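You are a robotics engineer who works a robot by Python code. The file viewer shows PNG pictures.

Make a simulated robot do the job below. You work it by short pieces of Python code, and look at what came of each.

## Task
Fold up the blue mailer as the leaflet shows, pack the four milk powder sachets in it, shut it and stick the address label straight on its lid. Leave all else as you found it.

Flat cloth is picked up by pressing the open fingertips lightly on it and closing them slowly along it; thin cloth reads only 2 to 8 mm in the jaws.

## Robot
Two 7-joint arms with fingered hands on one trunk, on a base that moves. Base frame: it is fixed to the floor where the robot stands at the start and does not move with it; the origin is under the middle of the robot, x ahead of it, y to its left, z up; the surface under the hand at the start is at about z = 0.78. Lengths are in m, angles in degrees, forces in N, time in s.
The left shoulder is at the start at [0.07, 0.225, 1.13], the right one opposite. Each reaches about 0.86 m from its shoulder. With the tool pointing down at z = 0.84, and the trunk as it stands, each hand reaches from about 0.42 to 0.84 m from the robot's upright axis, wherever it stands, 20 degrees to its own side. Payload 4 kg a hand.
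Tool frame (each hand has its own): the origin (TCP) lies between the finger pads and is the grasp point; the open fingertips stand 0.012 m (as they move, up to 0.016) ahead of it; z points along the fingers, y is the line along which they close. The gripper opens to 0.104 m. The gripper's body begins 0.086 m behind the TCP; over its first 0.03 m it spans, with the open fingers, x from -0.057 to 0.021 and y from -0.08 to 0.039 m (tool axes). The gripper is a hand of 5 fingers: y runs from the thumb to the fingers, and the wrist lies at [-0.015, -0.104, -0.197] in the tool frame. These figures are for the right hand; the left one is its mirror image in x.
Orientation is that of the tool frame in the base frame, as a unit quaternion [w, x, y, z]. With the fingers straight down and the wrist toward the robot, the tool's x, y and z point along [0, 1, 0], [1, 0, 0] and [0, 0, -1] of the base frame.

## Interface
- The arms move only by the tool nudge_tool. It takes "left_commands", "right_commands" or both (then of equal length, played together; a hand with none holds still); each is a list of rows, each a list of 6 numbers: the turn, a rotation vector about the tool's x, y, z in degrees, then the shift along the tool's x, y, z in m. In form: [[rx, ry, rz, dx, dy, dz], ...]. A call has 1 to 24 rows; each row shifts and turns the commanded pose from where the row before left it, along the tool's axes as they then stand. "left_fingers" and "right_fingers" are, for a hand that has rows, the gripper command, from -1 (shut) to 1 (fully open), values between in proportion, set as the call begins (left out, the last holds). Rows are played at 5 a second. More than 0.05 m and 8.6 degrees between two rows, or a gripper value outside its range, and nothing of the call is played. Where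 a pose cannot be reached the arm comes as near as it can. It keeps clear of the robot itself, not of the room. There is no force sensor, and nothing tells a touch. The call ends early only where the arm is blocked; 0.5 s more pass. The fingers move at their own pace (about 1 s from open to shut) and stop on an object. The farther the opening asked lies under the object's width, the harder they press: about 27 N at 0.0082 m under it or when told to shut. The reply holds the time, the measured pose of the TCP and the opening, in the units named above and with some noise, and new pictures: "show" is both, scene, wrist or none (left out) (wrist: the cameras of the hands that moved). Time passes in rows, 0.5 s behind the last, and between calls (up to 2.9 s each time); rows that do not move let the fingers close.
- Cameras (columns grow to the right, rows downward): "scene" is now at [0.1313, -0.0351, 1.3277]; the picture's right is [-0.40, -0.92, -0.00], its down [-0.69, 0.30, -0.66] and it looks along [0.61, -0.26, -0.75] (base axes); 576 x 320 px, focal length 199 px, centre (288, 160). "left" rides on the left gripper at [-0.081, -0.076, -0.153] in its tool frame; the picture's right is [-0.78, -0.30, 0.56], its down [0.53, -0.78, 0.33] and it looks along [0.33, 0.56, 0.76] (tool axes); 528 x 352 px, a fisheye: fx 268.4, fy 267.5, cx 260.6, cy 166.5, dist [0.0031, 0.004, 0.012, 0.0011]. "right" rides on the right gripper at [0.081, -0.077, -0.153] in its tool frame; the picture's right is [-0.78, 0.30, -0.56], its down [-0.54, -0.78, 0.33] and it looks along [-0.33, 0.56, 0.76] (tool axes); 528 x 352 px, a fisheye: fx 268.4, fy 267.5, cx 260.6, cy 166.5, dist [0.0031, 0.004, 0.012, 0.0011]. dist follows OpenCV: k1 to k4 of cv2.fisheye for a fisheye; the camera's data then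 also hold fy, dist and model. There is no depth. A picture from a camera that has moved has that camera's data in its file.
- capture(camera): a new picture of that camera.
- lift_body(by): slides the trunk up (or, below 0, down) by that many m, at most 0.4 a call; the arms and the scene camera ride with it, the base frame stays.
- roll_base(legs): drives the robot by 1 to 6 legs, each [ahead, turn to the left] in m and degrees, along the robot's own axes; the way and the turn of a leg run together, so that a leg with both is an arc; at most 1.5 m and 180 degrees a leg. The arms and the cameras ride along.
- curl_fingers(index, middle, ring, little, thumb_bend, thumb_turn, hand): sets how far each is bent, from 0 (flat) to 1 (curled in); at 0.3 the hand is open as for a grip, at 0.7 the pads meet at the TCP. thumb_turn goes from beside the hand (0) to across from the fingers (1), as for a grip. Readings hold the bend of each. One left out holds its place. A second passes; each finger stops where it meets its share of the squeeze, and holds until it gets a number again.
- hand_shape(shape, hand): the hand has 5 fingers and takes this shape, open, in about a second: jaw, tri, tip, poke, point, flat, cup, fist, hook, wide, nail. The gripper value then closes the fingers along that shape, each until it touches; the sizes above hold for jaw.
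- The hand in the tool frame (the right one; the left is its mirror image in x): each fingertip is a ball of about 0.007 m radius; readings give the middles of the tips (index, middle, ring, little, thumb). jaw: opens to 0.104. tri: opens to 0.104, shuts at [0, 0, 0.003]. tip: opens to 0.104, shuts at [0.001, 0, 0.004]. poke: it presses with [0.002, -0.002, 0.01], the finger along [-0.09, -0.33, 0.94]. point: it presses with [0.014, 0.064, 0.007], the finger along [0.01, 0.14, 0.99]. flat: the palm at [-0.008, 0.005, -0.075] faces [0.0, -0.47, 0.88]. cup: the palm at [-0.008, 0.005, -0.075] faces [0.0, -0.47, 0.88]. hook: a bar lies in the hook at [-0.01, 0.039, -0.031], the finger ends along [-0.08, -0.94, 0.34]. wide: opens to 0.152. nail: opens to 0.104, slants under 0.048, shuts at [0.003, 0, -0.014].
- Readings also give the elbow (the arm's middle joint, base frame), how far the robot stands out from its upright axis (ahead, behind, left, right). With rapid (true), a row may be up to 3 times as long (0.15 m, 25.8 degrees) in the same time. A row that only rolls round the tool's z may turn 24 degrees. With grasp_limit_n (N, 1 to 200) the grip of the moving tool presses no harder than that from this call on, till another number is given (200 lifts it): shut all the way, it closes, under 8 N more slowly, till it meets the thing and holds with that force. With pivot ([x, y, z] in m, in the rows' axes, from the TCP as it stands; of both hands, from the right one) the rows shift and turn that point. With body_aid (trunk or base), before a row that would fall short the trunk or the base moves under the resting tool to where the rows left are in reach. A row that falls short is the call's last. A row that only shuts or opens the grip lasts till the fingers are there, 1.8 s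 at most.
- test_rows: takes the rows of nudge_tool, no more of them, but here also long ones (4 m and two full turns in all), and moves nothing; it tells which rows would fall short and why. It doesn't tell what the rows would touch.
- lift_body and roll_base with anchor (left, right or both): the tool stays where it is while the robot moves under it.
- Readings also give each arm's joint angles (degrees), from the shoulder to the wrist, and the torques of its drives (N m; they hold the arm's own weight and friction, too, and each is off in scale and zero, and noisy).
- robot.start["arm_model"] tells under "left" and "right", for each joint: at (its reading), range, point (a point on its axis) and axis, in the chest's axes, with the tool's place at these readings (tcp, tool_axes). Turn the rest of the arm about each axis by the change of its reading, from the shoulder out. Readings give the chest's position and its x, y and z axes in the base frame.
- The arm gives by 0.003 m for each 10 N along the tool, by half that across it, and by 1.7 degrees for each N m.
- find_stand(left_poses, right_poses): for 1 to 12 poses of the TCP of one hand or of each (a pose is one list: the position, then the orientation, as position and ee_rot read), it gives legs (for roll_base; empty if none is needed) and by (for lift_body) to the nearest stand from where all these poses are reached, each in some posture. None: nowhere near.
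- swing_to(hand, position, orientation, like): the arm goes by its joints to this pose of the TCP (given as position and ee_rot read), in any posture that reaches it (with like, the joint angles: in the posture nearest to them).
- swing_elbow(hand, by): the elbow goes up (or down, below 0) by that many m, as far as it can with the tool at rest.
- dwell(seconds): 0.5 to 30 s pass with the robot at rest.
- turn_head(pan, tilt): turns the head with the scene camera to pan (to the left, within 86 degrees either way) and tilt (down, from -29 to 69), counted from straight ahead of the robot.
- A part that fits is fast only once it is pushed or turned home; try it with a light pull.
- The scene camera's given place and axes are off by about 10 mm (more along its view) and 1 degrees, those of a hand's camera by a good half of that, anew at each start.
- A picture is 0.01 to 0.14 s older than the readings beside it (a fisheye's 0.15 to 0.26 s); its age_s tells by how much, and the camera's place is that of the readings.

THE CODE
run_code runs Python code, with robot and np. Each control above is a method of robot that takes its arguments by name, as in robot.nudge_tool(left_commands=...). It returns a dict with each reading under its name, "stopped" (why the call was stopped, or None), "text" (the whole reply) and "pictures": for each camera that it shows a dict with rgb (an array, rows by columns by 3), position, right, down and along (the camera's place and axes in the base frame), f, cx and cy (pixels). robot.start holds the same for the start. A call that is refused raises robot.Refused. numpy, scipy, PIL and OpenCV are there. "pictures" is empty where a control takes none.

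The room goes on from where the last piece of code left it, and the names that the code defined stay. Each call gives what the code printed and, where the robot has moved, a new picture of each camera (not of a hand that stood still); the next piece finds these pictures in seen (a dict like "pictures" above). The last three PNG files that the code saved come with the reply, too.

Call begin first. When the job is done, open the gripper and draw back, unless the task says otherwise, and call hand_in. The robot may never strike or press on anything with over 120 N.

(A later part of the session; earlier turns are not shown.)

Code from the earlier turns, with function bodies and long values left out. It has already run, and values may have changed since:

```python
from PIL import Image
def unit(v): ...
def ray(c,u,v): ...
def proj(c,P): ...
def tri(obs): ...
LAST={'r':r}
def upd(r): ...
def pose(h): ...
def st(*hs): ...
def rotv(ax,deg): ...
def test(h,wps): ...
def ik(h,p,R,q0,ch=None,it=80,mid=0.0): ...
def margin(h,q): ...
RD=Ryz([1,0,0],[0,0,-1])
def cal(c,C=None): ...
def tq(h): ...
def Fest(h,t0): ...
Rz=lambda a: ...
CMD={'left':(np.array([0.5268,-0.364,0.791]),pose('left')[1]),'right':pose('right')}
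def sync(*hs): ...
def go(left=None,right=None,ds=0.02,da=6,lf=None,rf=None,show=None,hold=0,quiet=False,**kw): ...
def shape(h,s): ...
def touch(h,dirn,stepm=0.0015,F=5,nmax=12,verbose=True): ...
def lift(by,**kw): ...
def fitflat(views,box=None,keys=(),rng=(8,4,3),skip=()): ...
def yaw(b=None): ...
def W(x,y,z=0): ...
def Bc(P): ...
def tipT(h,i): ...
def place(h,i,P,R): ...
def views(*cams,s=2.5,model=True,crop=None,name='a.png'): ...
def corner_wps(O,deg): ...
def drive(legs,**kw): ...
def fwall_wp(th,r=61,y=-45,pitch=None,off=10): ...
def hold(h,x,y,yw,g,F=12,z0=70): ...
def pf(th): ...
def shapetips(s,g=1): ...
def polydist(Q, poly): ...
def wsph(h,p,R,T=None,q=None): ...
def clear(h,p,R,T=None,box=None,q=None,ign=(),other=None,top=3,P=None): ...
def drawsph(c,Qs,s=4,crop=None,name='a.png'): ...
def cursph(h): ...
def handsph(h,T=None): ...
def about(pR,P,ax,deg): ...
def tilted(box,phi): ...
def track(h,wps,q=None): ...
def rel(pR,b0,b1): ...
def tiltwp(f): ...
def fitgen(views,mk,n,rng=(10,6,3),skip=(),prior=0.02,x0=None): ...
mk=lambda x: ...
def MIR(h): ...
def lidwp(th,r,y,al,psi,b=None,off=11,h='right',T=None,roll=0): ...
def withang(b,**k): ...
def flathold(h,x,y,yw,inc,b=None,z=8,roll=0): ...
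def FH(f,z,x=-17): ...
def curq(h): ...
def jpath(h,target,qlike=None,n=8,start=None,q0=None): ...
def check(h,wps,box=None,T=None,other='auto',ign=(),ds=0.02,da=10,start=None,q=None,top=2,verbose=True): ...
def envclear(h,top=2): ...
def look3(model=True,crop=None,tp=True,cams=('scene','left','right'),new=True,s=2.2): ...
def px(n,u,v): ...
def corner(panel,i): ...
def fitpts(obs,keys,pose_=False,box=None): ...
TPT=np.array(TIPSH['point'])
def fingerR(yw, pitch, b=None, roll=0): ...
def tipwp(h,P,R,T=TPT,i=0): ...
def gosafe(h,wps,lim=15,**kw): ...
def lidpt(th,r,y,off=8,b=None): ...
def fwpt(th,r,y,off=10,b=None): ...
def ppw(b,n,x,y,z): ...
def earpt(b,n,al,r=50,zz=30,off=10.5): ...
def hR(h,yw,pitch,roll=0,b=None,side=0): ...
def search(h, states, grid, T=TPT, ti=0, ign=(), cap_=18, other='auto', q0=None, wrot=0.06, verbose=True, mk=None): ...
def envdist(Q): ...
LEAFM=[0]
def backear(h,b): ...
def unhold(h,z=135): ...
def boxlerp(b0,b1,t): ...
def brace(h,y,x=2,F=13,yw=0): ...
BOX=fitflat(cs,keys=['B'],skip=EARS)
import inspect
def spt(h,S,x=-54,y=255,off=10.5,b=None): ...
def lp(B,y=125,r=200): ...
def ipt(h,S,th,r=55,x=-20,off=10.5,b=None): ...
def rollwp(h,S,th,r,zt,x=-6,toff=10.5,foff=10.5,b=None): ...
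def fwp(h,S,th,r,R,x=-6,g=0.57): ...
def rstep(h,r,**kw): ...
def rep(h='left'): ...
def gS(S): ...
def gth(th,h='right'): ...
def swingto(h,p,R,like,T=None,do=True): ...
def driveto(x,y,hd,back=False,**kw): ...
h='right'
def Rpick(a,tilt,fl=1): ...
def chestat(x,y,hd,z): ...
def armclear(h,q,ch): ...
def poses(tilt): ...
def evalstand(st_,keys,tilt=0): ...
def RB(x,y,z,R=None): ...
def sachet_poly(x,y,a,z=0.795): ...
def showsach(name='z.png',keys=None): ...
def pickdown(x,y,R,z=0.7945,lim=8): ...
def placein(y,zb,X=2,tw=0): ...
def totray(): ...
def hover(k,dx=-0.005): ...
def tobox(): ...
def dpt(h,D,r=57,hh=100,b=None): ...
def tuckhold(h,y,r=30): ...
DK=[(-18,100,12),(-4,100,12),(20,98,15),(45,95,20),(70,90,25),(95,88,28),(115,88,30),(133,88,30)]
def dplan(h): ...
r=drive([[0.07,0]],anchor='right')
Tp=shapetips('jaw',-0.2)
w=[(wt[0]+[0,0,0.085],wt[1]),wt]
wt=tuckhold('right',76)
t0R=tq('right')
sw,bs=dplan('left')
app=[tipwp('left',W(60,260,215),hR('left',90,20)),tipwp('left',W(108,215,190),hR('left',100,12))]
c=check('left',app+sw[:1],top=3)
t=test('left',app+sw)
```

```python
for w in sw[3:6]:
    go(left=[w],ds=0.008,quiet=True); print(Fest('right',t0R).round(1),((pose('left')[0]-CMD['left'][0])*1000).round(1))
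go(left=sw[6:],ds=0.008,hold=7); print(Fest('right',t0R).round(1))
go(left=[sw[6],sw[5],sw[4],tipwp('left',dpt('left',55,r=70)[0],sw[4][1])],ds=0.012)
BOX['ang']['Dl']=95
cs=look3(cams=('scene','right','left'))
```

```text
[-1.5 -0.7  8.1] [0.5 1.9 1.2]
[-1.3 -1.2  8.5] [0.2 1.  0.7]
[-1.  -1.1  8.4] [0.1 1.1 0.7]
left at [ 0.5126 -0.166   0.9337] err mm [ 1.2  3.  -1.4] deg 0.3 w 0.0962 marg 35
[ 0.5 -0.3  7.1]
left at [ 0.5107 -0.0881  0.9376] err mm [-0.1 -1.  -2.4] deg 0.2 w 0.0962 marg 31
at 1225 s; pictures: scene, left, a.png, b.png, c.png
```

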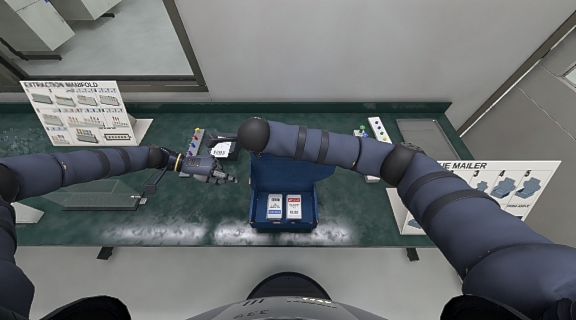

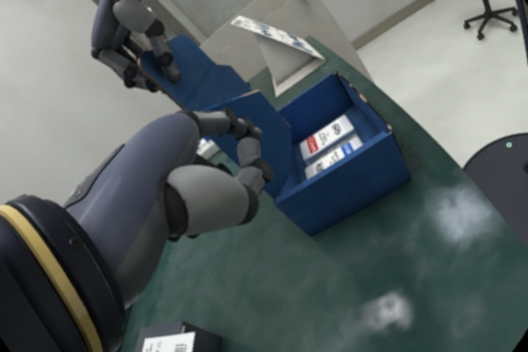

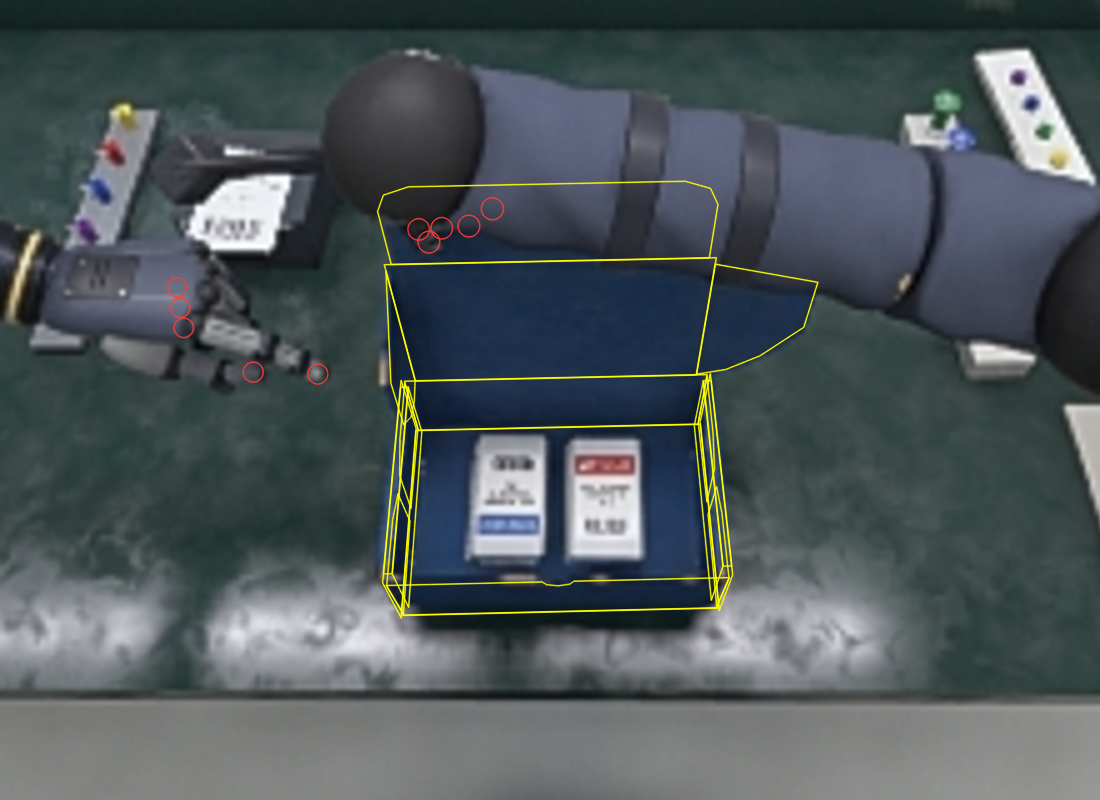

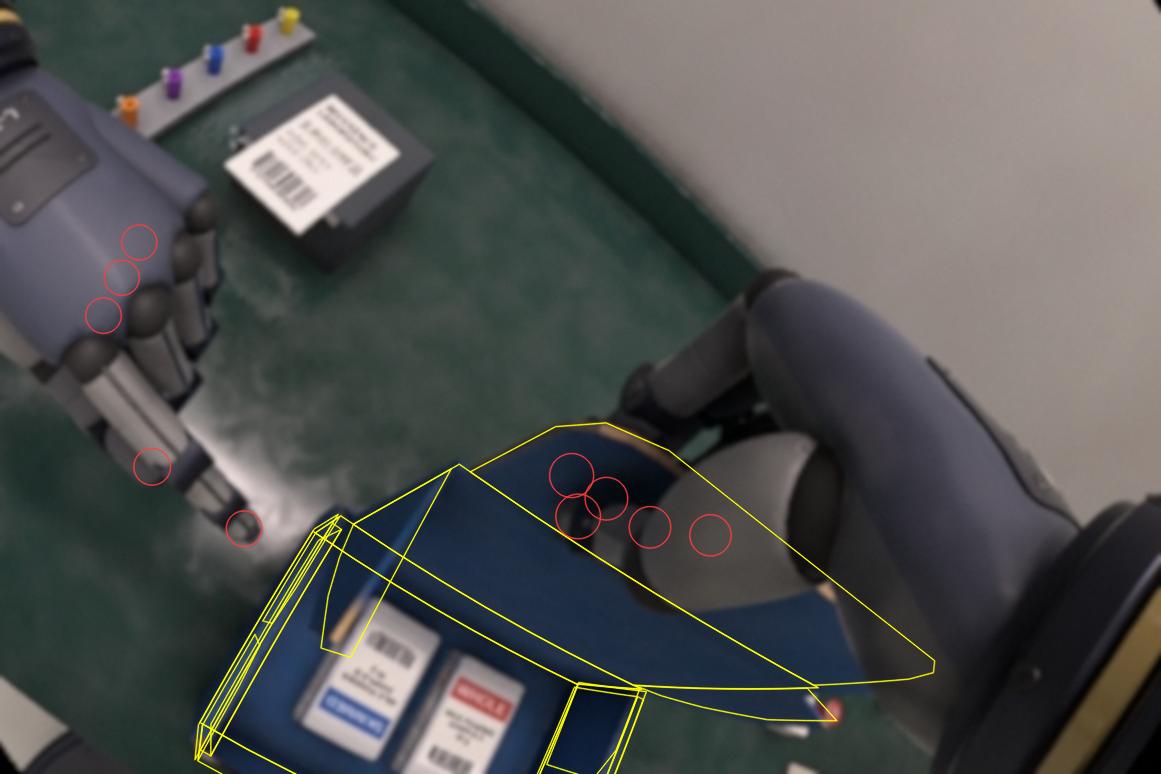

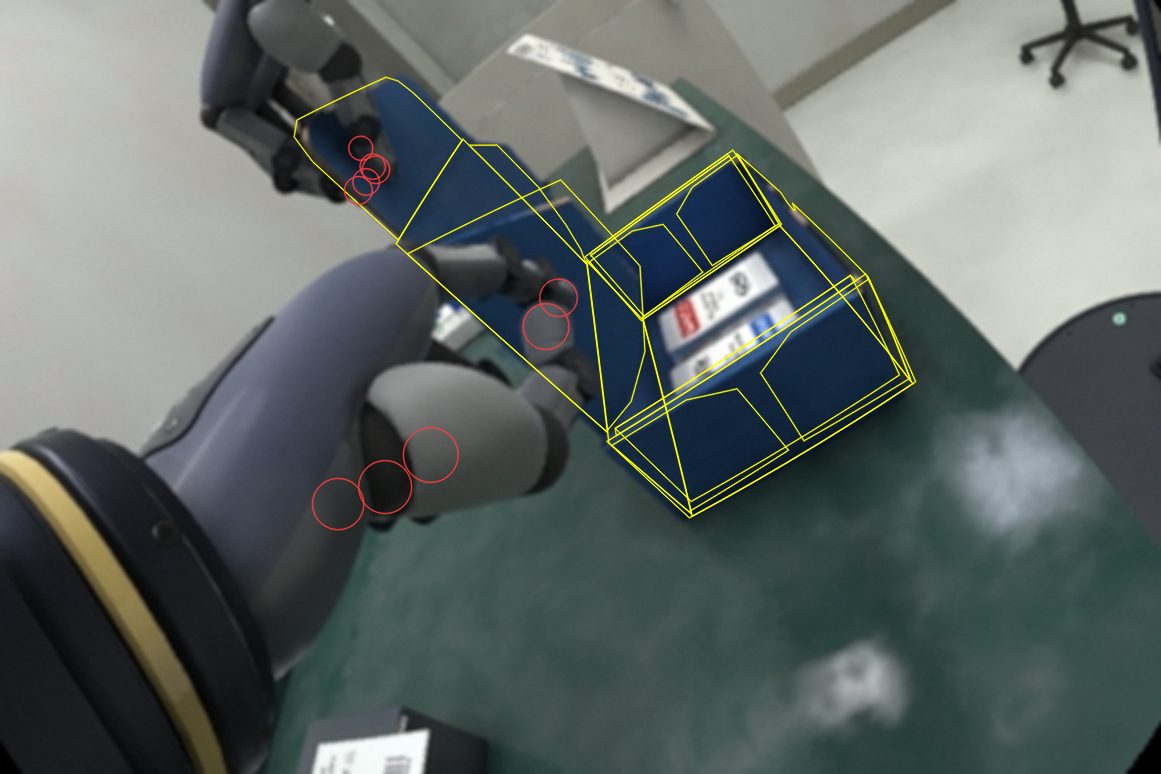

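```python
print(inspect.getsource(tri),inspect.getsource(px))
def T3(*obs):
    L=[px(*o) for o in obs]; A=np.zeros((3,3)); bb=np.zeros(3)
    for c,u,v in L:
        d=unit(ray(c,u,v)); M=np.eye(3)-np.outer(d,d); A+=M; bb+=M@np.array(c['position'])
    P=np.linalg.solve(A,bb); print(Bc(P),'res',[np.round(proj(c,P)-[u,v],1) for c,u,v in L]); return P
T3(('b',336,641),('c',567,197),('a',383,384))
T3(('b',336,641),('c',567,197))
T3(('b',458,466),('c',400,243))
c=cal(cs[1]); Image.fromarray(cs[1]['rgb']).crop((110,190,240,320)).resize((1040,1040),Image.BICUBIC).save('z.png')
```

```text
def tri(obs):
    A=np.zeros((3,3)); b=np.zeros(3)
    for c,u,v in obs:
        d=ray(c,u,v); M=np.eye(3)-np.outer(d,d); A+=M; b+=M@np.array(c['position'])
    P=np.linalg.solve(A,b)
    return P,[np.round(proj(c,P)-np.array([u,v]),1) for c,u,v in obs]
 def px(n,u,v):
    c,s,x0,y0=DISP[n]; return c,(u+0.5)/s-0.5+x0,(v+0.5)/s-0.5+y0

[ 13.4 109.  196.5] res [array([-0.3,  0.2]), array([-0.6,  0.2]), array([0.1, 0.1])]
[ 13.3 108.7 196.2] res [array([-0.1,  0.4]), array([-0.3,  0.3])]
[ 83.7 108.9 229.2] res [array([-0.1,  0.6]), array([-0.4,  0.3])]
at 1225 s; pictures: z.png
```

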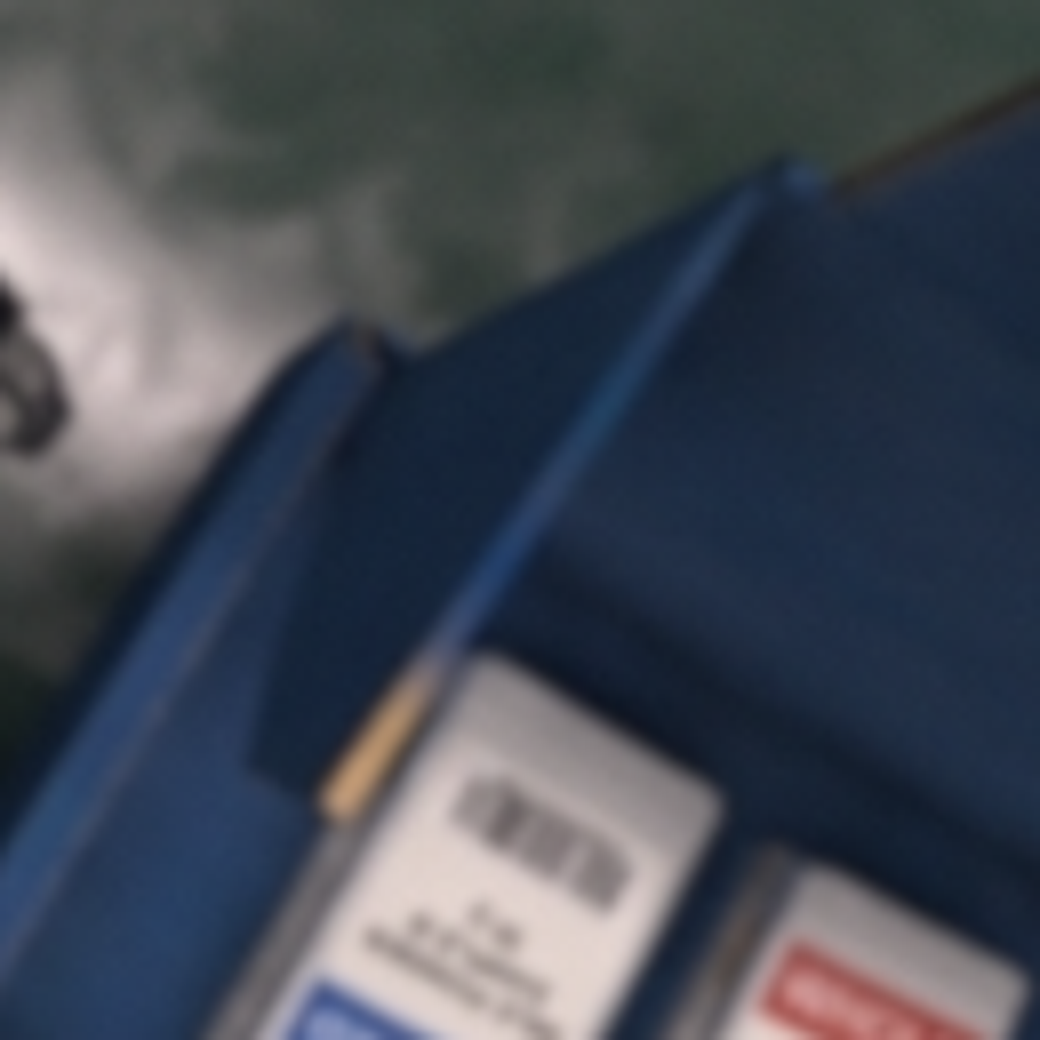

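```python
go(left=[sw[4],sw[5],sw[6],sw[7]],ds=0.01,hold=7,quiet=True)
go(left=[sw[6],sw[5],sw[4],tipwp('left',dpt('left',55,r=70)[0],sw[4][1])],ds=0.012)
cs=look3(cams=('scene','right','left'),model=False,tp=False)
p,R=CMD['right']; go(right=[(p+[0,0,0.004],R)],ds=0.002,quiet=True); go(right=[(None,None)],rf=-0.2,hold=2,quiet=True)
go(right=[(p+[0,0,0.09],R)],ds=0.02,hold=1); sync('right')
```

```text
left at [ 0.5105 -0.0873  0.9387] err mm [-0.3 -0.2 -1.3] deg 0.3 w 0.0 marg 31
right at [ 0.5516 -0.2244  1.1324] err mm [-0.5  1.6 -0.8] deg 0.6 w 0.0417 marg 16
at 1236 s; pictures: scene, right, left, a.png, b.png, c.png
```

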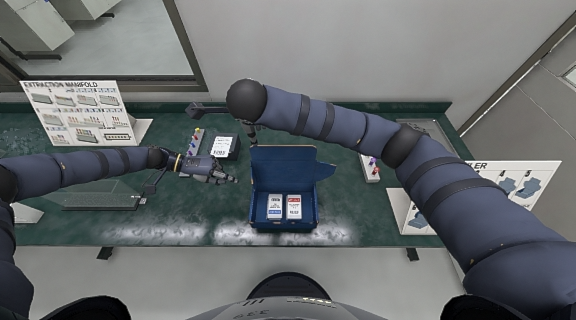

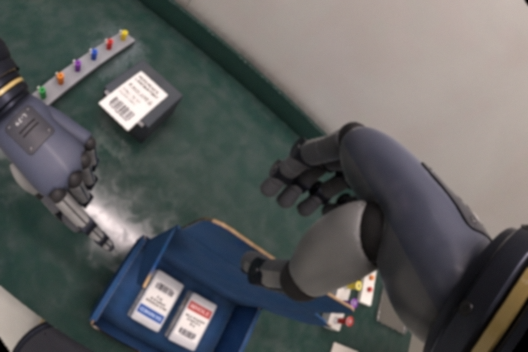

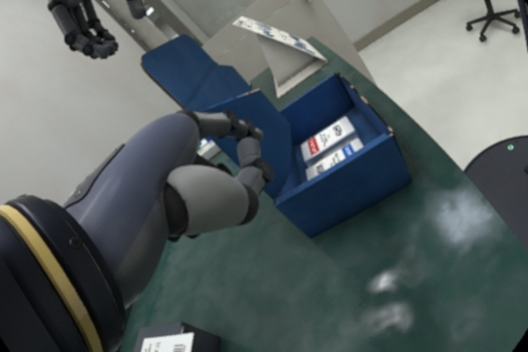

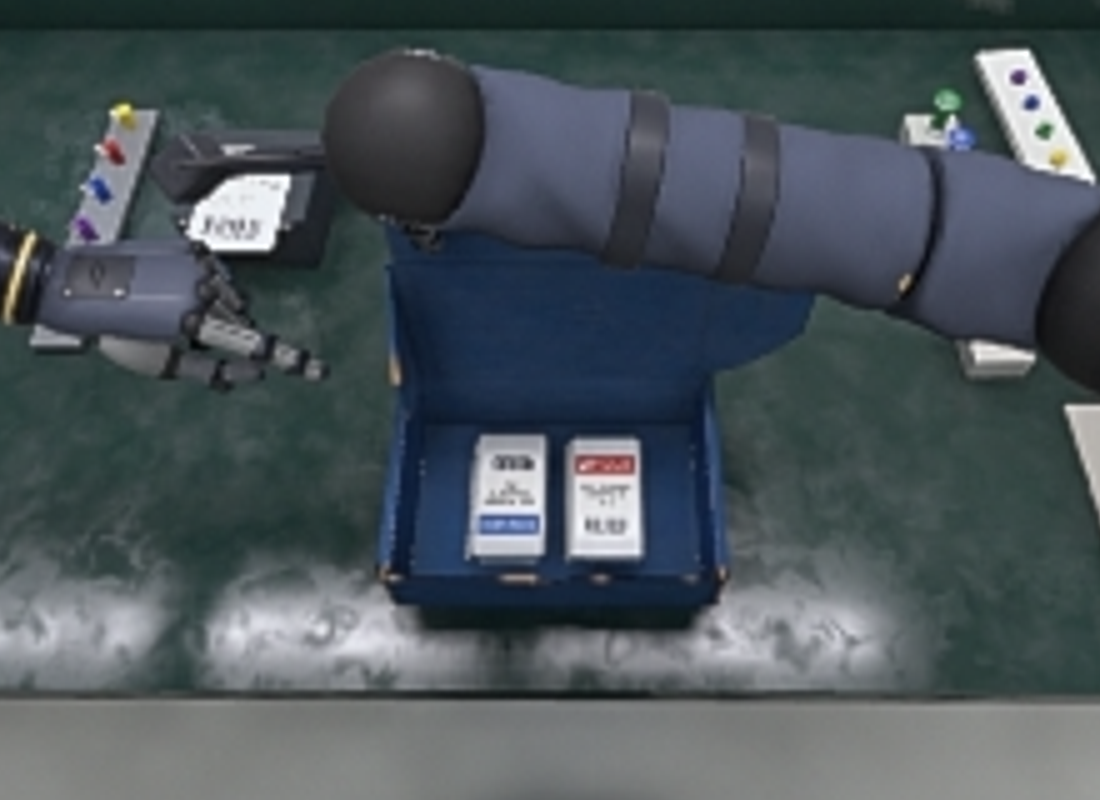

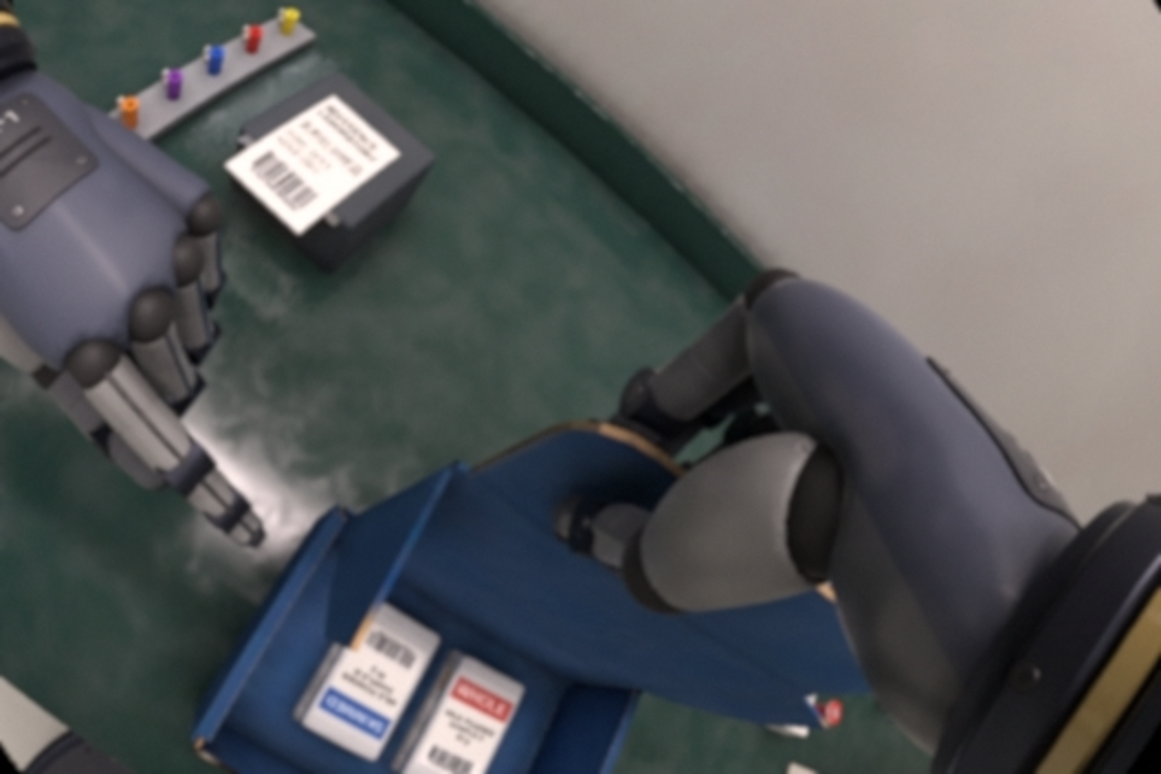

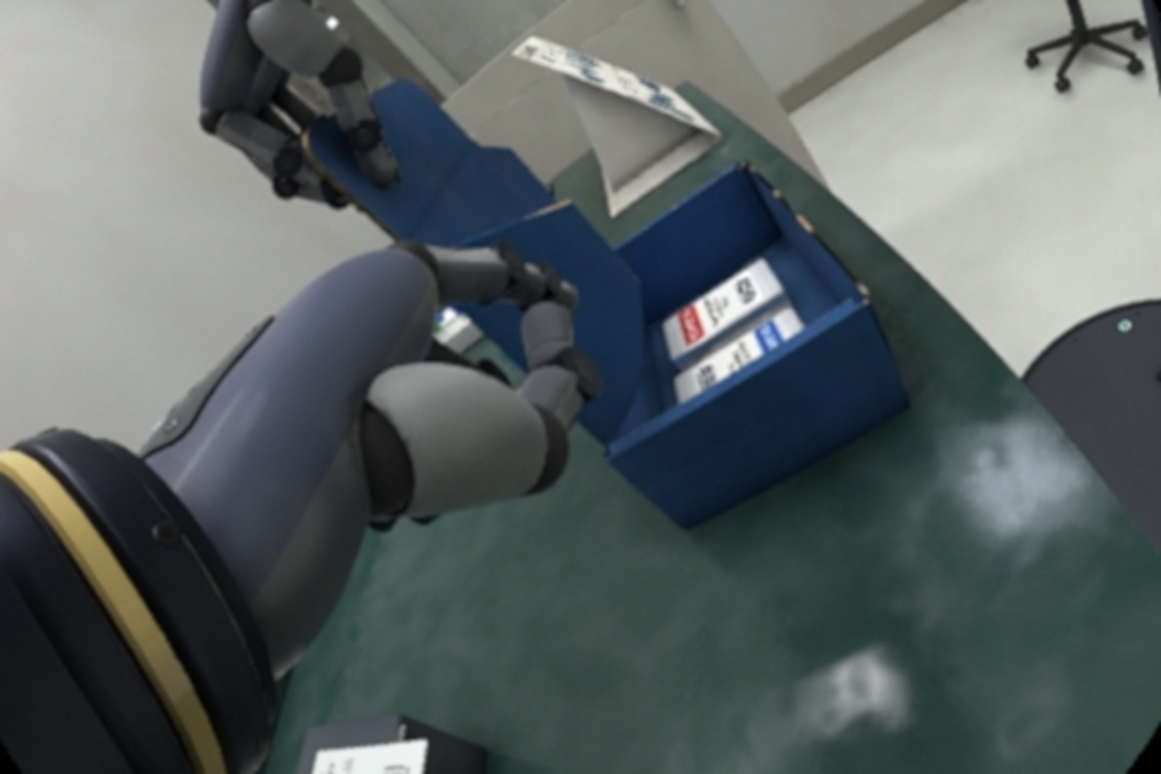

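```python
st()
cs=look3()
print(curq('left'),curq('right'))
```

```text
left p [ 0.5108 -0.0878  0.9383] y [ 0.   -0.9   0.43] z [ 0.   -0.43 -0.9 ] w 0.0 q [70.6, 53.7, -115.6, 74.3, -7.6, 54.0, 55.6] elb [0.3126, 0.1694, 1.2813]
right p [ 0.5516 -0.2244  1.1324] y [1.  0.1 0. ] z [ 0. -0. -1.] w 0.0417 q [67.6, 4.4, -72.5, 98.9, 32.0, -99.2, 72.4] elb [0.4125, -0.5456, 1.2427]
[  70.6   53.7 -115.6   74.3   -7.6   54.    55.6] [ 67.6   4.4 -72.5  98.9  32.  -99.2  72.4]
at 1236 s; pictures: a.png, b.png, c.png
```

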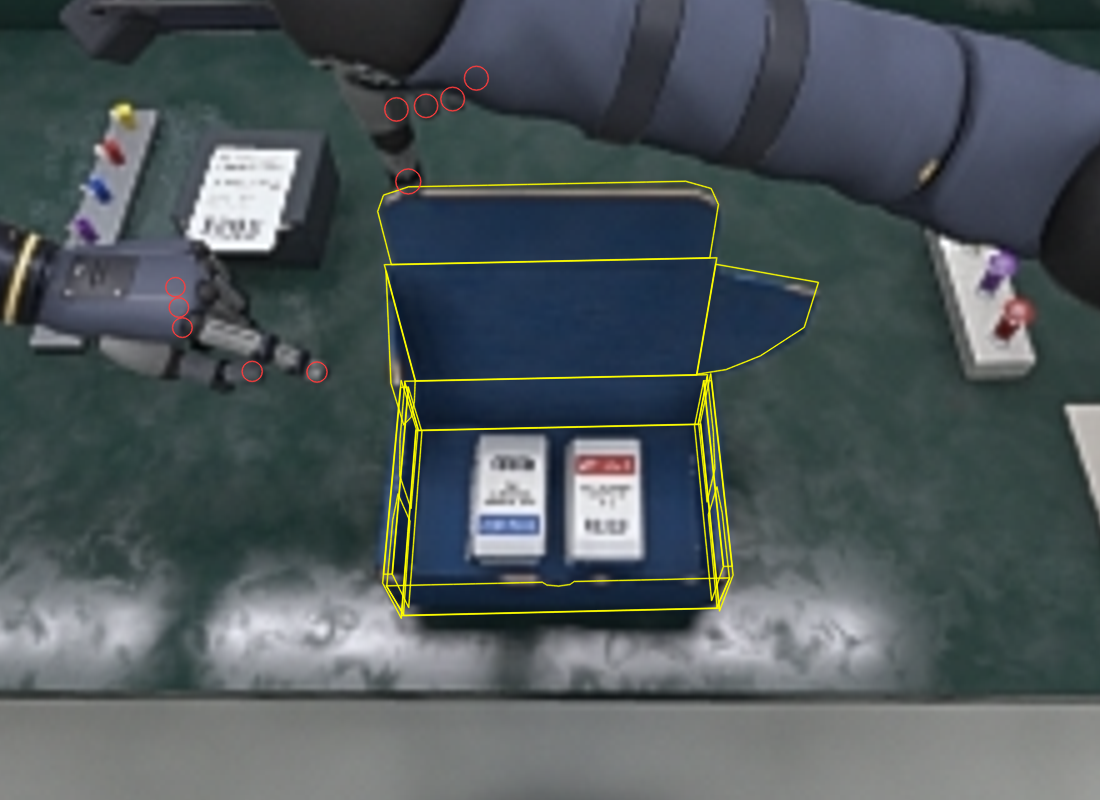

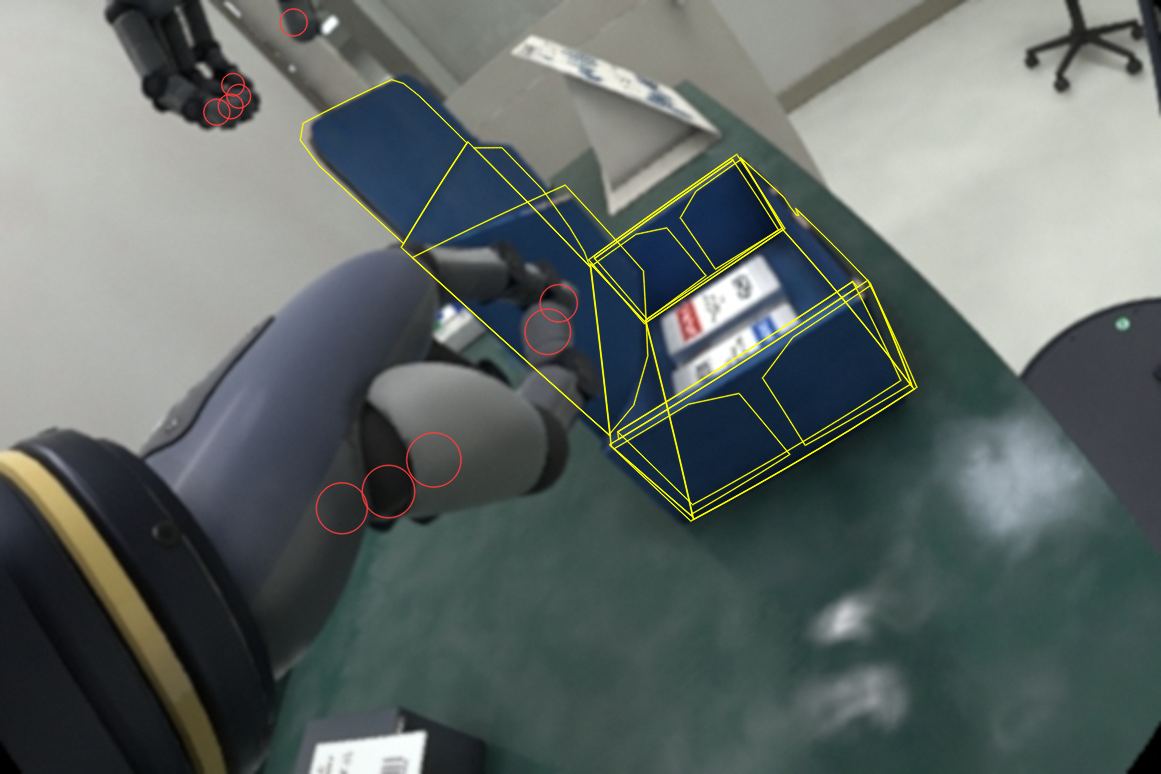

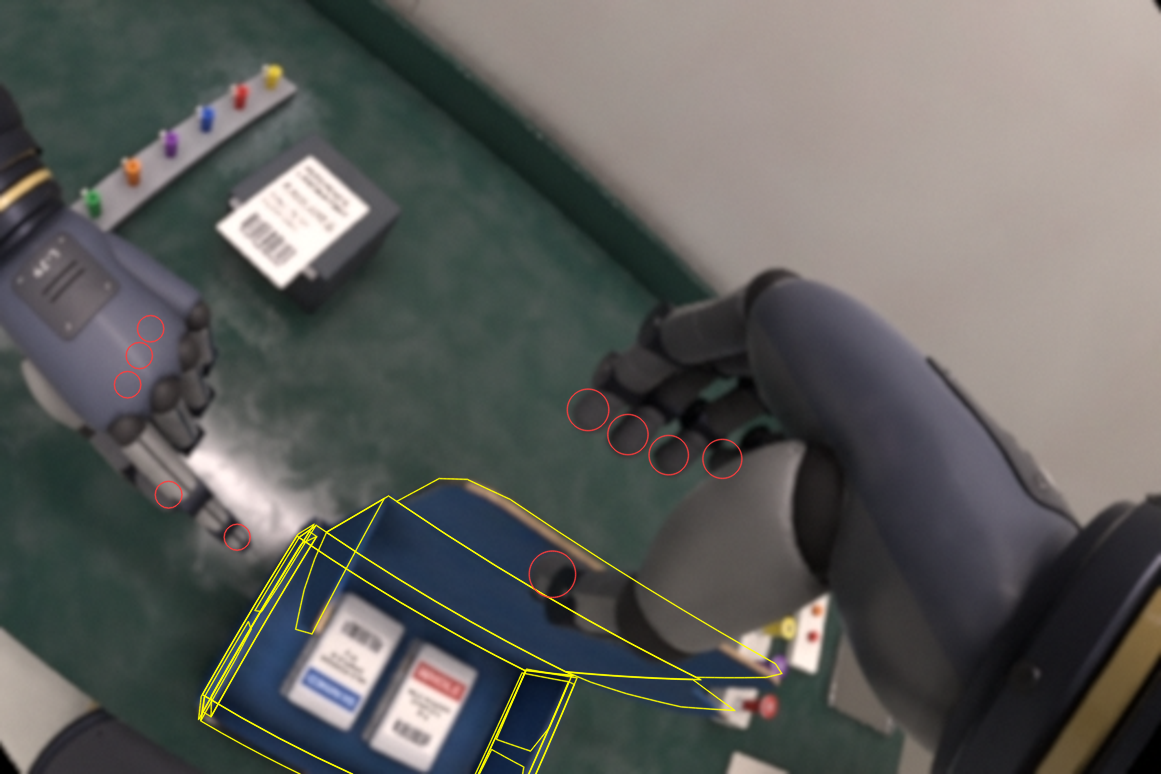

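```python
print(LEAFM)
h='right'
def dplan2(h,DK,**kw):
    S=[dpt(h,k[0],**kw) for k in DK]; return [tipwp(h,p,hR(h,k[1],k[2])) for (p,b),k in zip(S,DK)],[withang(BOX,**{'D'+h[0]:max(k[0],-4)}) for k in DK]
for name,dk in dict(orig=DK,
   y80=[(-18,85,12),(-4,85,12),(20,85,15),(45,82,20),(70,78,25),(95,78,28),(115,80,30),(133,82,30)]).items():
    sw,bs=dplan2(h,dk); print(name)
    q,e=ik(h,*sw[0],[70,54,-115,74,-8,54,56],mid=0.1); print(q.round(0),e)
    check(h,sw,box=bs,T=TPT,other=None,ign=[('index','Dr')],q=q,start=sw[0],top=3)
```

```text
[0]
orig
[ 67.  35. -94.  49. -41.  71.  74.] 1.511066903697682e-07
0 [(13.4, 'Dr', 'idx_d'), (49.1, 'L', 'idx_tip'), (62.4, 'T', 'idx_d')] marg 43  [ 66.  35. -90.  49. -44.  72.  75.]
1 [(-0.0, 'Dr', 'idx_d'), (49.8, 'L', 'idx_tip'), (63.3, 'T', 'idx_d')] marg 44  [ 64.  38. -87.  54. -47.  71.  77.]
2 [(0.0, 'Dr', 'idx_tip'), (50.5, 'L', 'idx_tip'), (60.7, 'leaflet', 'cam')] marg 47  [ 60.  43. -83.  62. -46.  68.  78.]
3 [(0.0, 'Dr', 'idx_tip'), (36.2, 'leaflet', 'arm'), (50.5, 'L', 'idx_tip')] marg 51  [ 54.  48. -79.  69. -44.  64.  78.]
4 [(-0.0, 'Dr', 'idx_tip'), (23.1, 'leaflet', 'wrist'), (50.5, 'L', 'idx_tip')] marg 58  [ 47.  51. -76.  76. -40.  57.  77.]
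5 [(-0.0, 'Dr', 'idx_tip'), (33.7, 'leaflet', 'wrist'), (50.5, 'L', 'idx_tip')] marg 62  [ 43.  50. -73.  79. -39.  53.  77.]
6 [(0.0, 'Dr', 'idx_tip'), (35.1, 'L', 'rng_p'), (41.8, 'leaflet', 'arm')] marg 63  [ 42.  48. -72.  78. -39.  52.  76.]
7 [(-0.0, 'Dr', 'idx_tip'), (17.0, 'L', 'rng_p'), (33.3, 'T', 'rng_p')] marg 64  [ 43.  45. -72.  78. -40.  51.  78.]
y80
[ 67.  46. -96.  67. -40.  52.  86.] 4.0715778937583146e-08
0 [(11.9, 'Dr', 'thb_tip'), (49.1, 'L', 'idx_tip'), (62.4, 'T', 'idx_d')] marg 56  [ 64.  46. -91.  67. -44.  53.  88.]
1 [(-0.9, 'Dr', 'idx_d'), (49.8, 'L', 'idx_tip'), (63.5, 'T', 'idx_d')] marg 60  [ 62.  48. -87.  71. -47.  53.  89.]
2 [(-0.0, 'Dr', 'idx_tip'), (50.0, 'leaflet', 'wrist'), (50.5, 'L', 'idx_tip')] marg 63  [ 57.  52. -83.  76. -46.  52.  87.]
3 [(-0.0, 'Dr', 'idx_tip'), (27.6, 'leaflet', 'wrist'), (50.5, 'L', 'idx_tip')] marg 62  [ 49.  56. -79.  82. -43.  48.  84.]
4 [(-0.0, 'Dr', 'idx_tip'), (32.3, 'leaflet', 'wrist'), (50.5, 'L', 'idx_tip')] marg 57  [ 42.  57. -75.  87. -38.  41.  81.]
5 [(0.0, 'Dr', 'idx_tip'), (47.1, 'leaflet', 'wrist'), (50.5, 'L', 'idx_tip')] marg 56  [ 39.  56. -72.  88. -37.  39.  79.]
6 [(0.0, 'Dr', 'idx_tip'), (43.1, 'L', 'rng_p'), (53.9, 'T', 'idx_p')] marg 58  [ 38.  52. -71.  86. -37.  41.  78.]
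7 [(0.0, 'Dr', 'idx_tip'), (23.1, 'L', 'rng_p'), (38.6, 'T', 'rng_p')] marg 61  [ 40.  49. -72.  83. -39.  43.  79.]
at 1236 s; pictures: none, as the robot has not moved
```

```python
DKR=[(-18,92,10),(-4,92,10),(20,90,11),(45,87,13),(70,83,17),(95,80,23),(115,82,28),(133,85,30)]
sw,bs=dplan2('right',DKR)
q,e=ik('right',*sw[0],[70,54,-115,74,-8,54,56],mid=0.1); print(q.round(0),e)
check('right',sw,box=bs,T=TPT,other=None,ign=[('idx_tip','Dr')],q=q,start=sw[0],top=3)
# holder
w=tuckhold('left',-76); print(w[0])
ql,e=ik('left',*w,[71,10,-90,98,34,-86,85],mid=0.1); print(ql.round(0),e,margin('left',ql))
print(clear('left',*w,shapetips('jaw',-0.2),BOX,ql,top=4))
oth=wsph('left',*w,shapetips('jaw',-0.9),ql)[0]
check('right',sw,box=bs,T=TPT,other=oth,ign=[('idx','Dr')],q=q,start=sw[0],top=3)
```

```text
[ 68.  41. -95.  61. -42.  60.  83.] 1.57915470773822e-08
0 [(13.0, 'Dr', 'idx_d'), (49.1, 'L', 'idx_tip'), (61.8, 'T', 'idx_d')] marg 54  [ 66.  42. -90.  61. -46.  61.  84.]
1 [(-0.5, 'Dr', 'idx_d'), (49.8, 'L', 'idx_tip'), (62.8, 'T', 'idx_d')] marg 54  [ 63.  44. -87.  65. -49.  61.  86.]
2 [(0.6, 'Dr', 'idx_d'), (50.5, 'L', 'idx_tip'), (63.6, 'T', 'idx_d')] marg 58  [ 60.  49. -84.  74. -51.  57.  89.]
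3 [(2.0, 'Dr', 'idx_d'), (50.5, 'L', 'idx_tip'), (60.8, 'leaflet', 'wrist')] marg 62  [ 56.  54. -82.  82. -52.  51.  92.]
4 [(3.9, 'Dr', 'idx_d'), (50.5, 'L', 'idx_tip'), (55.0, 'leaflet', 'wrist')] marg 56  [ 50.  56. -79.  88. -50.  44.  93.]
5 [(6.2, 'Dr', 'idx_d'), (50.5, 'L', 'idx_tip'), (56.6, 'leaflet', 'wrist')] marg 54  [ 43.  56. -75.  90. -45.  40.  88.]
6 [(7.1, 'Dr', 'idx_d'), (40.8, 'L', 'rng_p'), (52.3, 'T', 'idx_p')] marg 58  [ 40.  52. -71.  86. -41.  43.  81.]
7 [(5.9, 'Dr', 'idx_d'), (20.0, 'L', 'rng_p'), (36.1, 'T', 'rng_p')] marg 63  [ 40.  47. -70.  81. -41.  48.  79.]
[ 0.5521 -0.378   1.0477]
[ 72.  11. -91.  99.  35. -85.  86.] 5.9211491196054895e-08 29.919294810044505
[(18.2, 'T', 'idx_tip'), (32.7, 'L', 'idx_tip'), (44.7, 'Dr', 'idx_tip'), (151.7, 'Dl', 'lit_tip')]
0 [(14.9, 'Dr', 'thb_tip'), (49.1, 'L', 'idx_tip'), (61.8, 'T', 'idx_d')] marg 54  [ 66.  42. -90.  61. -46.  61.  84.]
1 [(13.4, 'Dr', 'thb_tip'), (49.8, 'L', 'idx_tip'), (62.8, 'T', 'idx_d')] marg 54  [ 63.  44. -87.  65. -49.  61.  86.]
2 [(18.5, 'Dr', 'thb_tip'), (50.5, 'L', 'idx_tip'), (63.6, 'T', 'idx_d')] marg 58  [ 60.  49. -84.  74. -51.  57.  89.]
3 [(25.6, 'Dr', 'thb_tip'), (50.5, 'L', 'idx_tip'), (60.8, 'leaflet', 'wrist')] marg 62  [ 56.  54. -82.  82. -52.  51.  92.]
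4 [(33.2, 'Dr', 'thb_tip'), (50.5, 'L', 'idx_tip'), (55.0, 'leaflet', 'wrist')] marg 56  [ 50.  56. -79.  88. -50.  44.  93.]
5 [(40.1, 'Dr', 'thb_tip'), (50.5, 'L', 'idx_tip'), (56.6, 'leaflet', 'wrist')] marg 54  [ 43.  56. -75.  90. -45.  40.  88.]
6 [(34.8, 'Dr', 'mid_p'), (40.8, 'L', 'rng_p'), (52.3, 'T', 'idx_p')] marg 58  [ 40.  52. -71.  86. -41.  43.  81.]
7 [(17.2, 'Dr', 'rng_p'), (20.0, 'L', 'rng_p'), (36.1, 'T', 'rng_p')] marg 63  [ 40.  47. -70.  81. -41.  48.  79.]
at 1236 s; pictures: none, as the robot has not moved
```

```python
h='right'
p,R=CMD[h]
wps=[(np.array([p[0],p[1],1.2]),R), RB(0.47,-0.08,1.22,Rz(25)@RD), RB(0.44,-0.22,1.2,Rz(48)@RD)]
check(h,wps,box=BOX,T=shapetips('jaw',-0.2),top=3)
test(right=wps) if False else None
h='left'
p,R=CMD[h]
wl=[(p+[0,0.03,0.03],R),(np.array([p[0]-0.02,p[1]+0.02,1.15]),R),RB(0.42,0.14,1.2,Rz(-88)@RD@rotv([1,0,0],-15))]
check(h,wl,box=BOX,T=TPT,top=3)
```

```text
0 [(53.1, 'T', 'idx_tip'), (126.8, 'L', 'idx_tip'), (136.1, 'Dl', 'idx_tip')] marg 20  [ 97.   7. -91.  99.  60. -86.  87.]
1 [(102.6, 'T', 'idx_tip'), (178.1, 'L', 'idx_tip'), (189.5, 'Dl', 'idx_tip')] marg 18  [ 97.  45. -87. 126.  68. -74.  60.]
2 [(119.9, 'T', 'idx_tip'), (191.2, 'L', 'idx_tip'), (198.0, 'Dr', 'idx_tip')] marg 15  [ 80.  75. -72. 126.  91. -62.   4.]
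0 [(52.5, 'Dl', 'idx_tip'), (70.7, 'L', 'idx_tip'), (81.6, 'T', 'idx_d')] marg 44  [ 58.  60. -89.  76. -27.  61.  69.]
1 [(63.3, 'other', 'idx_p'), (74.1, 'Dl', 'idx_tip'), (87.7, 'L', 'idx_tip')] marg 45  [ 62.  73. -70.  99. -37.  65.  98.]
2 [(-32.6, 'other', 'palm'), (134.2, 'T', 'idx_tip'), (184.6, 'L', 'idx_tip')] marg 27  [ 82.  66. -80. 117. -56.  54. 133.]
at 1236 s; pictures: none, as the robot has not moved
```

```python
h='right'
p,R=CMD[h]
wps=[(np.array([p[0],p[1]-0.01,1.16]),R), RB(0.47,-0.06,1.19,Rz(25)@RD), RB(0.44,-0.22,1.2,Rz(48)@RD)]
print(test(h,wps))
gosafe(h,wps,ds=0.03,da=7); st(h)
```

```text
every row is in reach
right fingertips at the last pose, as now bent (base frame): [[0.49, -0.515, 1.196], [0.502, -0.527, 1.196], [0.514, -0.538, 1.2], [0.526, -0.546, 1.212], [0.455, -0.561, 1.197]]
right [ 0.5524 -0.2345  1.1594] err [ 0.8 -0.1 -0.6] marg 15 [(245, 'leaflet', 'arm'), (328, 'disp', 'idx_tip'), (367, 'table', 'idx_tip')]
right [ 0.5064 -0.3818  1.1909] err [-1.6 -2.4  0.9] marg 18 [(222, 'leaflet', 'arm'), (399, 'table', 'idx_tip'), (407, 'rack', 'arm')]
right [ 0.4708 -0.5396  1.2011] err [-4.4 -0.8  1.1] marg 17 [(231, 'leaflet', 'thb_tip'), (356, 'rack', 'rng_tip'), (409, 'table', 'idx_tip')]
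right p [ 0.4708 -0.5396  1.2011] y [0.69 0.73 0.  ] z [ 0.  0. -1.] w 0.0417 q [59.5, 72.2, -48.3, 127.2, 87.5, -68.2, 4.5] elb [0.2085, -0.8465, 1.3185]
at 1241 s; pictures: scene, right
```

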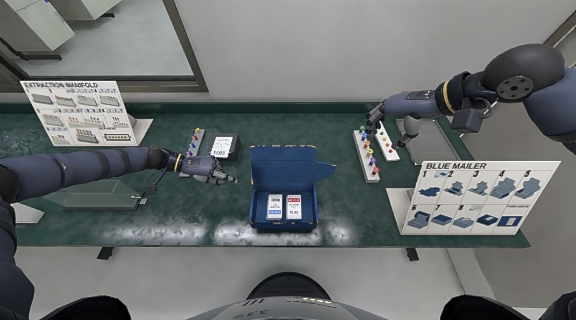

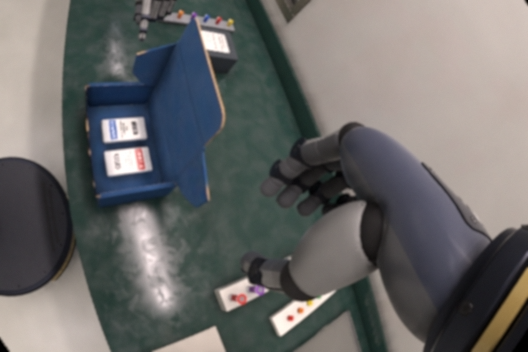

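```python
h='right'; sync(h)
shape(h,'point')
ok=swingto(h,*RB(0.42,-0.14,1.2,Rz(88)@RD@rotv([1,0,0],-15)),[75,55,-90,103,-45,50,105],T=TPT)
print(ok)
h='left'
p,R=CMD[h]
wl=[(p+[0,0.03,0.03],R),(np.array([p[0]-0.02,p[1]+0.04,1.15]),R),RB(0.42,0.14,1.2,Rz(-88)@RD@rotv([1,0,0],-15))]
check(h,wl,box=BOX,T=TPT,top=3)
```

```text
target [ 88.  67. -87. 118. -53.  52. 129.] err 0.0000 clear 144.0 dev 0.22
right p [ 0.4576 -0.4596  1.1989] y [0.05 0.97 0.26] z [ 0.01  0.26 -0.97] w 0.0 q [88.6, 67.2, -86.9, 117.5, -52.7, 53.0, 130.2] elb [0.2452, -0.8319, 1.352]
True
0 [(52.5, 'Dl', 'idx_tip'), (70.7, 'L', 'idx_tip'), (81.6, 'T', 'idx_d')] marg 43  [ 58.  61. -90.  77. -27.  61.  69.]
1 [(76.1, 'Dl', 'idx_tip'), (89.4, 'L', 'idx_tip'), (93.2, 'T', 'idx_tip')] marg 47  [ 63.  75. -69.  97. -36.  68.  96.]
2 [(139.1, 'T', 'idx_tip'), (143.7, 'other', 'idx_tip'), (190.0, 'L', 'idx_tip')] marg 27  [ 83.  66. -80. 117. -56.  54. 133.]
at 1246 s; pictures: scene, right
```

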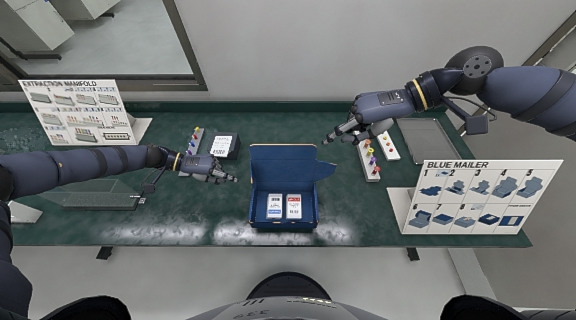

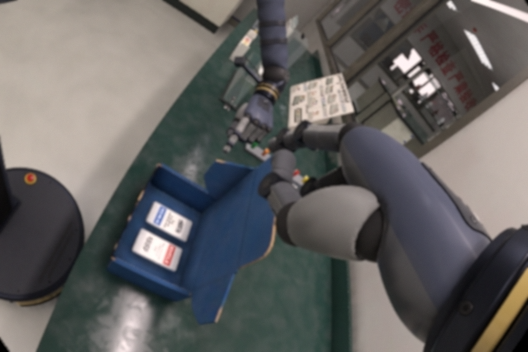

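```python
h='right'
app=[tipwp(h,W(60,-250,300),hR(h,88,14)),tipwp(h,W(70,-235,240),hR(h,88,12))]
check(h,app,box=BOX,T=TPT,top=3)
if check(h,app,box=BOX,T=TPT,verbose=False)>35: gosafe(h,app,ds=0.025)
st(h)
h='left'
gosafe(h,wl,ds=0.03,da=7); st(h)
```

```text
0 [(97.7, 'leaflet', 'thb_p'), (111.8, 'T', 'idx_tip'), (115.2, 'Dr', 'idx_tip')] marg 29  [ 66.  64. -77.  81. -47.  70.  93.]
1 [(59.8, 'Dr', 'idx_tip'), (78.2, 'leaflet', 'cuff'), (119.2, 'L', 'idx_tip')] marg 46  [ 60.  59. -76.  76. -51.  66.  90.]
right [ 0.5355 -0.6149  1.067 ] err [-1.7 -1.8 -1.6] marg 47 [(97, 'leaflet', 'thb_p'), (238, 'rack', 'mid_p'), (294, 'table', 'idx_tip')]
right [ 0.5459 -0.5996  1.0104] err [-1.3 -1.  -0.3] marg 52 [(77, 'leaflet', 'cuff'), (187, 'rack', 'thb_d'), (235, 'table', 'idx_tip')]
right p [ 0.5459 -0.5996  1.0104] y [0.03 0.98 0.21] z [ 0.01  0.21 -0.98] w 0.0 q [67.6, 59.4, -87.9, 76.7, -44.2, 63.2, 87.1] elb [0.2722, -0.8109, 1.2861]
left [ 0.5122 -0.0571  0.9692] err [ 1.4 -0.  -0.8] marg 29 [(188, 'disp', 'lit_p'), (209, 'table', 'idx_tip'), (212, 'tank', 'wrist')]
left [ 0.4908 -0.0491  1.1505] err [-0.  -2.   0.5] marg 32 [(352, 'disp', 'rng_p'), (369, 'tank', 'wrist'), (390, 'table', 'idx_tip')]
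left [ 0.4598 -0.1786  1.1965] err [-1.7 -0.  -3.5] marg 26 [(420, 'disp', 'rng_p'), (426, 'table', 'idx_tip'), (481, 'tank', 'arm')]
left p [ 0.4598 -0.1786  1.1965] y [ 0.02 -0.96  0.26] z [ 0.   -0.26 -0.96] w 0.0 q [110.5, 64.0, -116.5, 117.8, -41.1, 42.5, 119.3] elb [0.2693, 0.2034, 1.4182]
at 1254 s; pictures: scene, right, left
```

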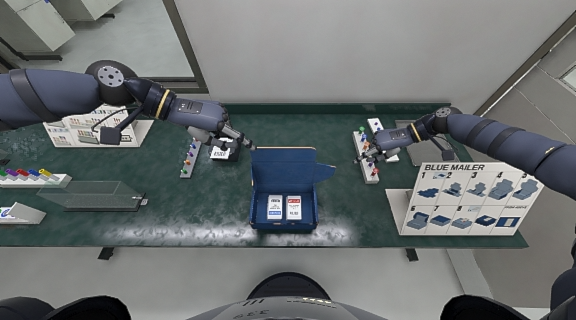

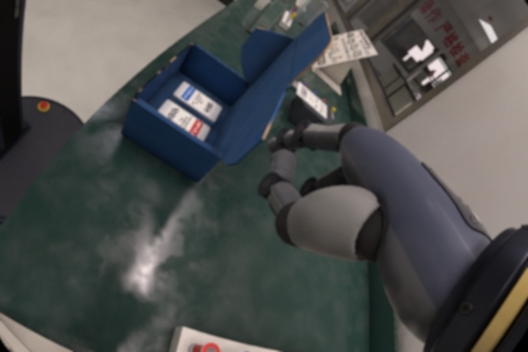

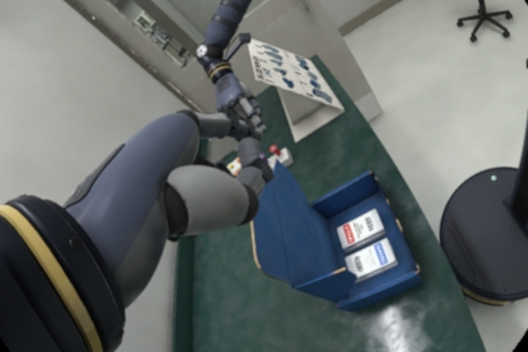

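```python
h='left'
upd(robot.swing_elbow(hand=h,by=-0.05)); sync(h); st(h)
shape(h,'jaw')
ok=swingto(h,*RB(0.44,0.22,1.2,Rz(-48)@RD),[60,80,-62,130,80,-46,7],T=shapetips('jaw',1))
print(ok)
if ok:
    w=tuckhold('left',-76)
    wps=[RB(0.47,0.06,1.19,Rz(-25)@RD),(w[0]+[0,0.01,0.11],w[1]),(w[0]+[0,0,0.085],w[1])]
    check(h,wps,box=BOX,T=shapetips('jaw',-0.2),top=3); print(test(h,wps))
```

```text
left p [ 0.4593 -0.1786  1.1967] y [ 0.02 -0.97  0.25] z [ 0.   -0.25 -0.97] w 0.0 q [91.6, 66.1, -93.4, 118.0, -52.3, 49.1, 128.5] elb [0.2702, 0.2066, 1.3714]
target [ 68.  72. -60. 127.  87. -64.   5.] err 0.0000 clear 123.5 dev 0.20
left p [ 0.4839 -0.0987  1.1997] y [ 0.65 -0.76  0.  ] z [-0. -0. -1.] w 0.1014 q [67.4, 72.3, -60.0, 126.6, 86.9, -63.7, 4.5] elb [0.2285, 0.2227, 1.3406]
True
0 [(89.6, 'T', 'mid_tip'), (165.0, 'L', 'mid_tip'), (177.1, 'Dl', 'mid_tip')] marg 15  [ 84.  39. -81. 125.  57. -78.  61.]
1 [(61.0, 'T', 'idx_tip'), (135.1, 'L', 'idx_tip'), (146.0, 'Dr', 'idx_tip')] marg 21  [ 91.  13. -95. 104.  53. -84.  90.]
2 [(38.4, 'T', 'idx_tip'), (110.6, 'L', 'idx_tip'), (120.0, 'Dr', 'idx_tip')] marg 32  [ 89.  11. -96. 102.  50. -83.  91.]
every row is in reach
left fingertips at the last pose, as now bent (base frame): [[0.61, -0.389, 1.129], [0.612, -0.372, 1.128], [0.614, -0.356, 1.132], [0.612, -0.34, 1.152], [0.493, -0.373, 1.13]]
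at 1260 s; pictures: scene, left
```

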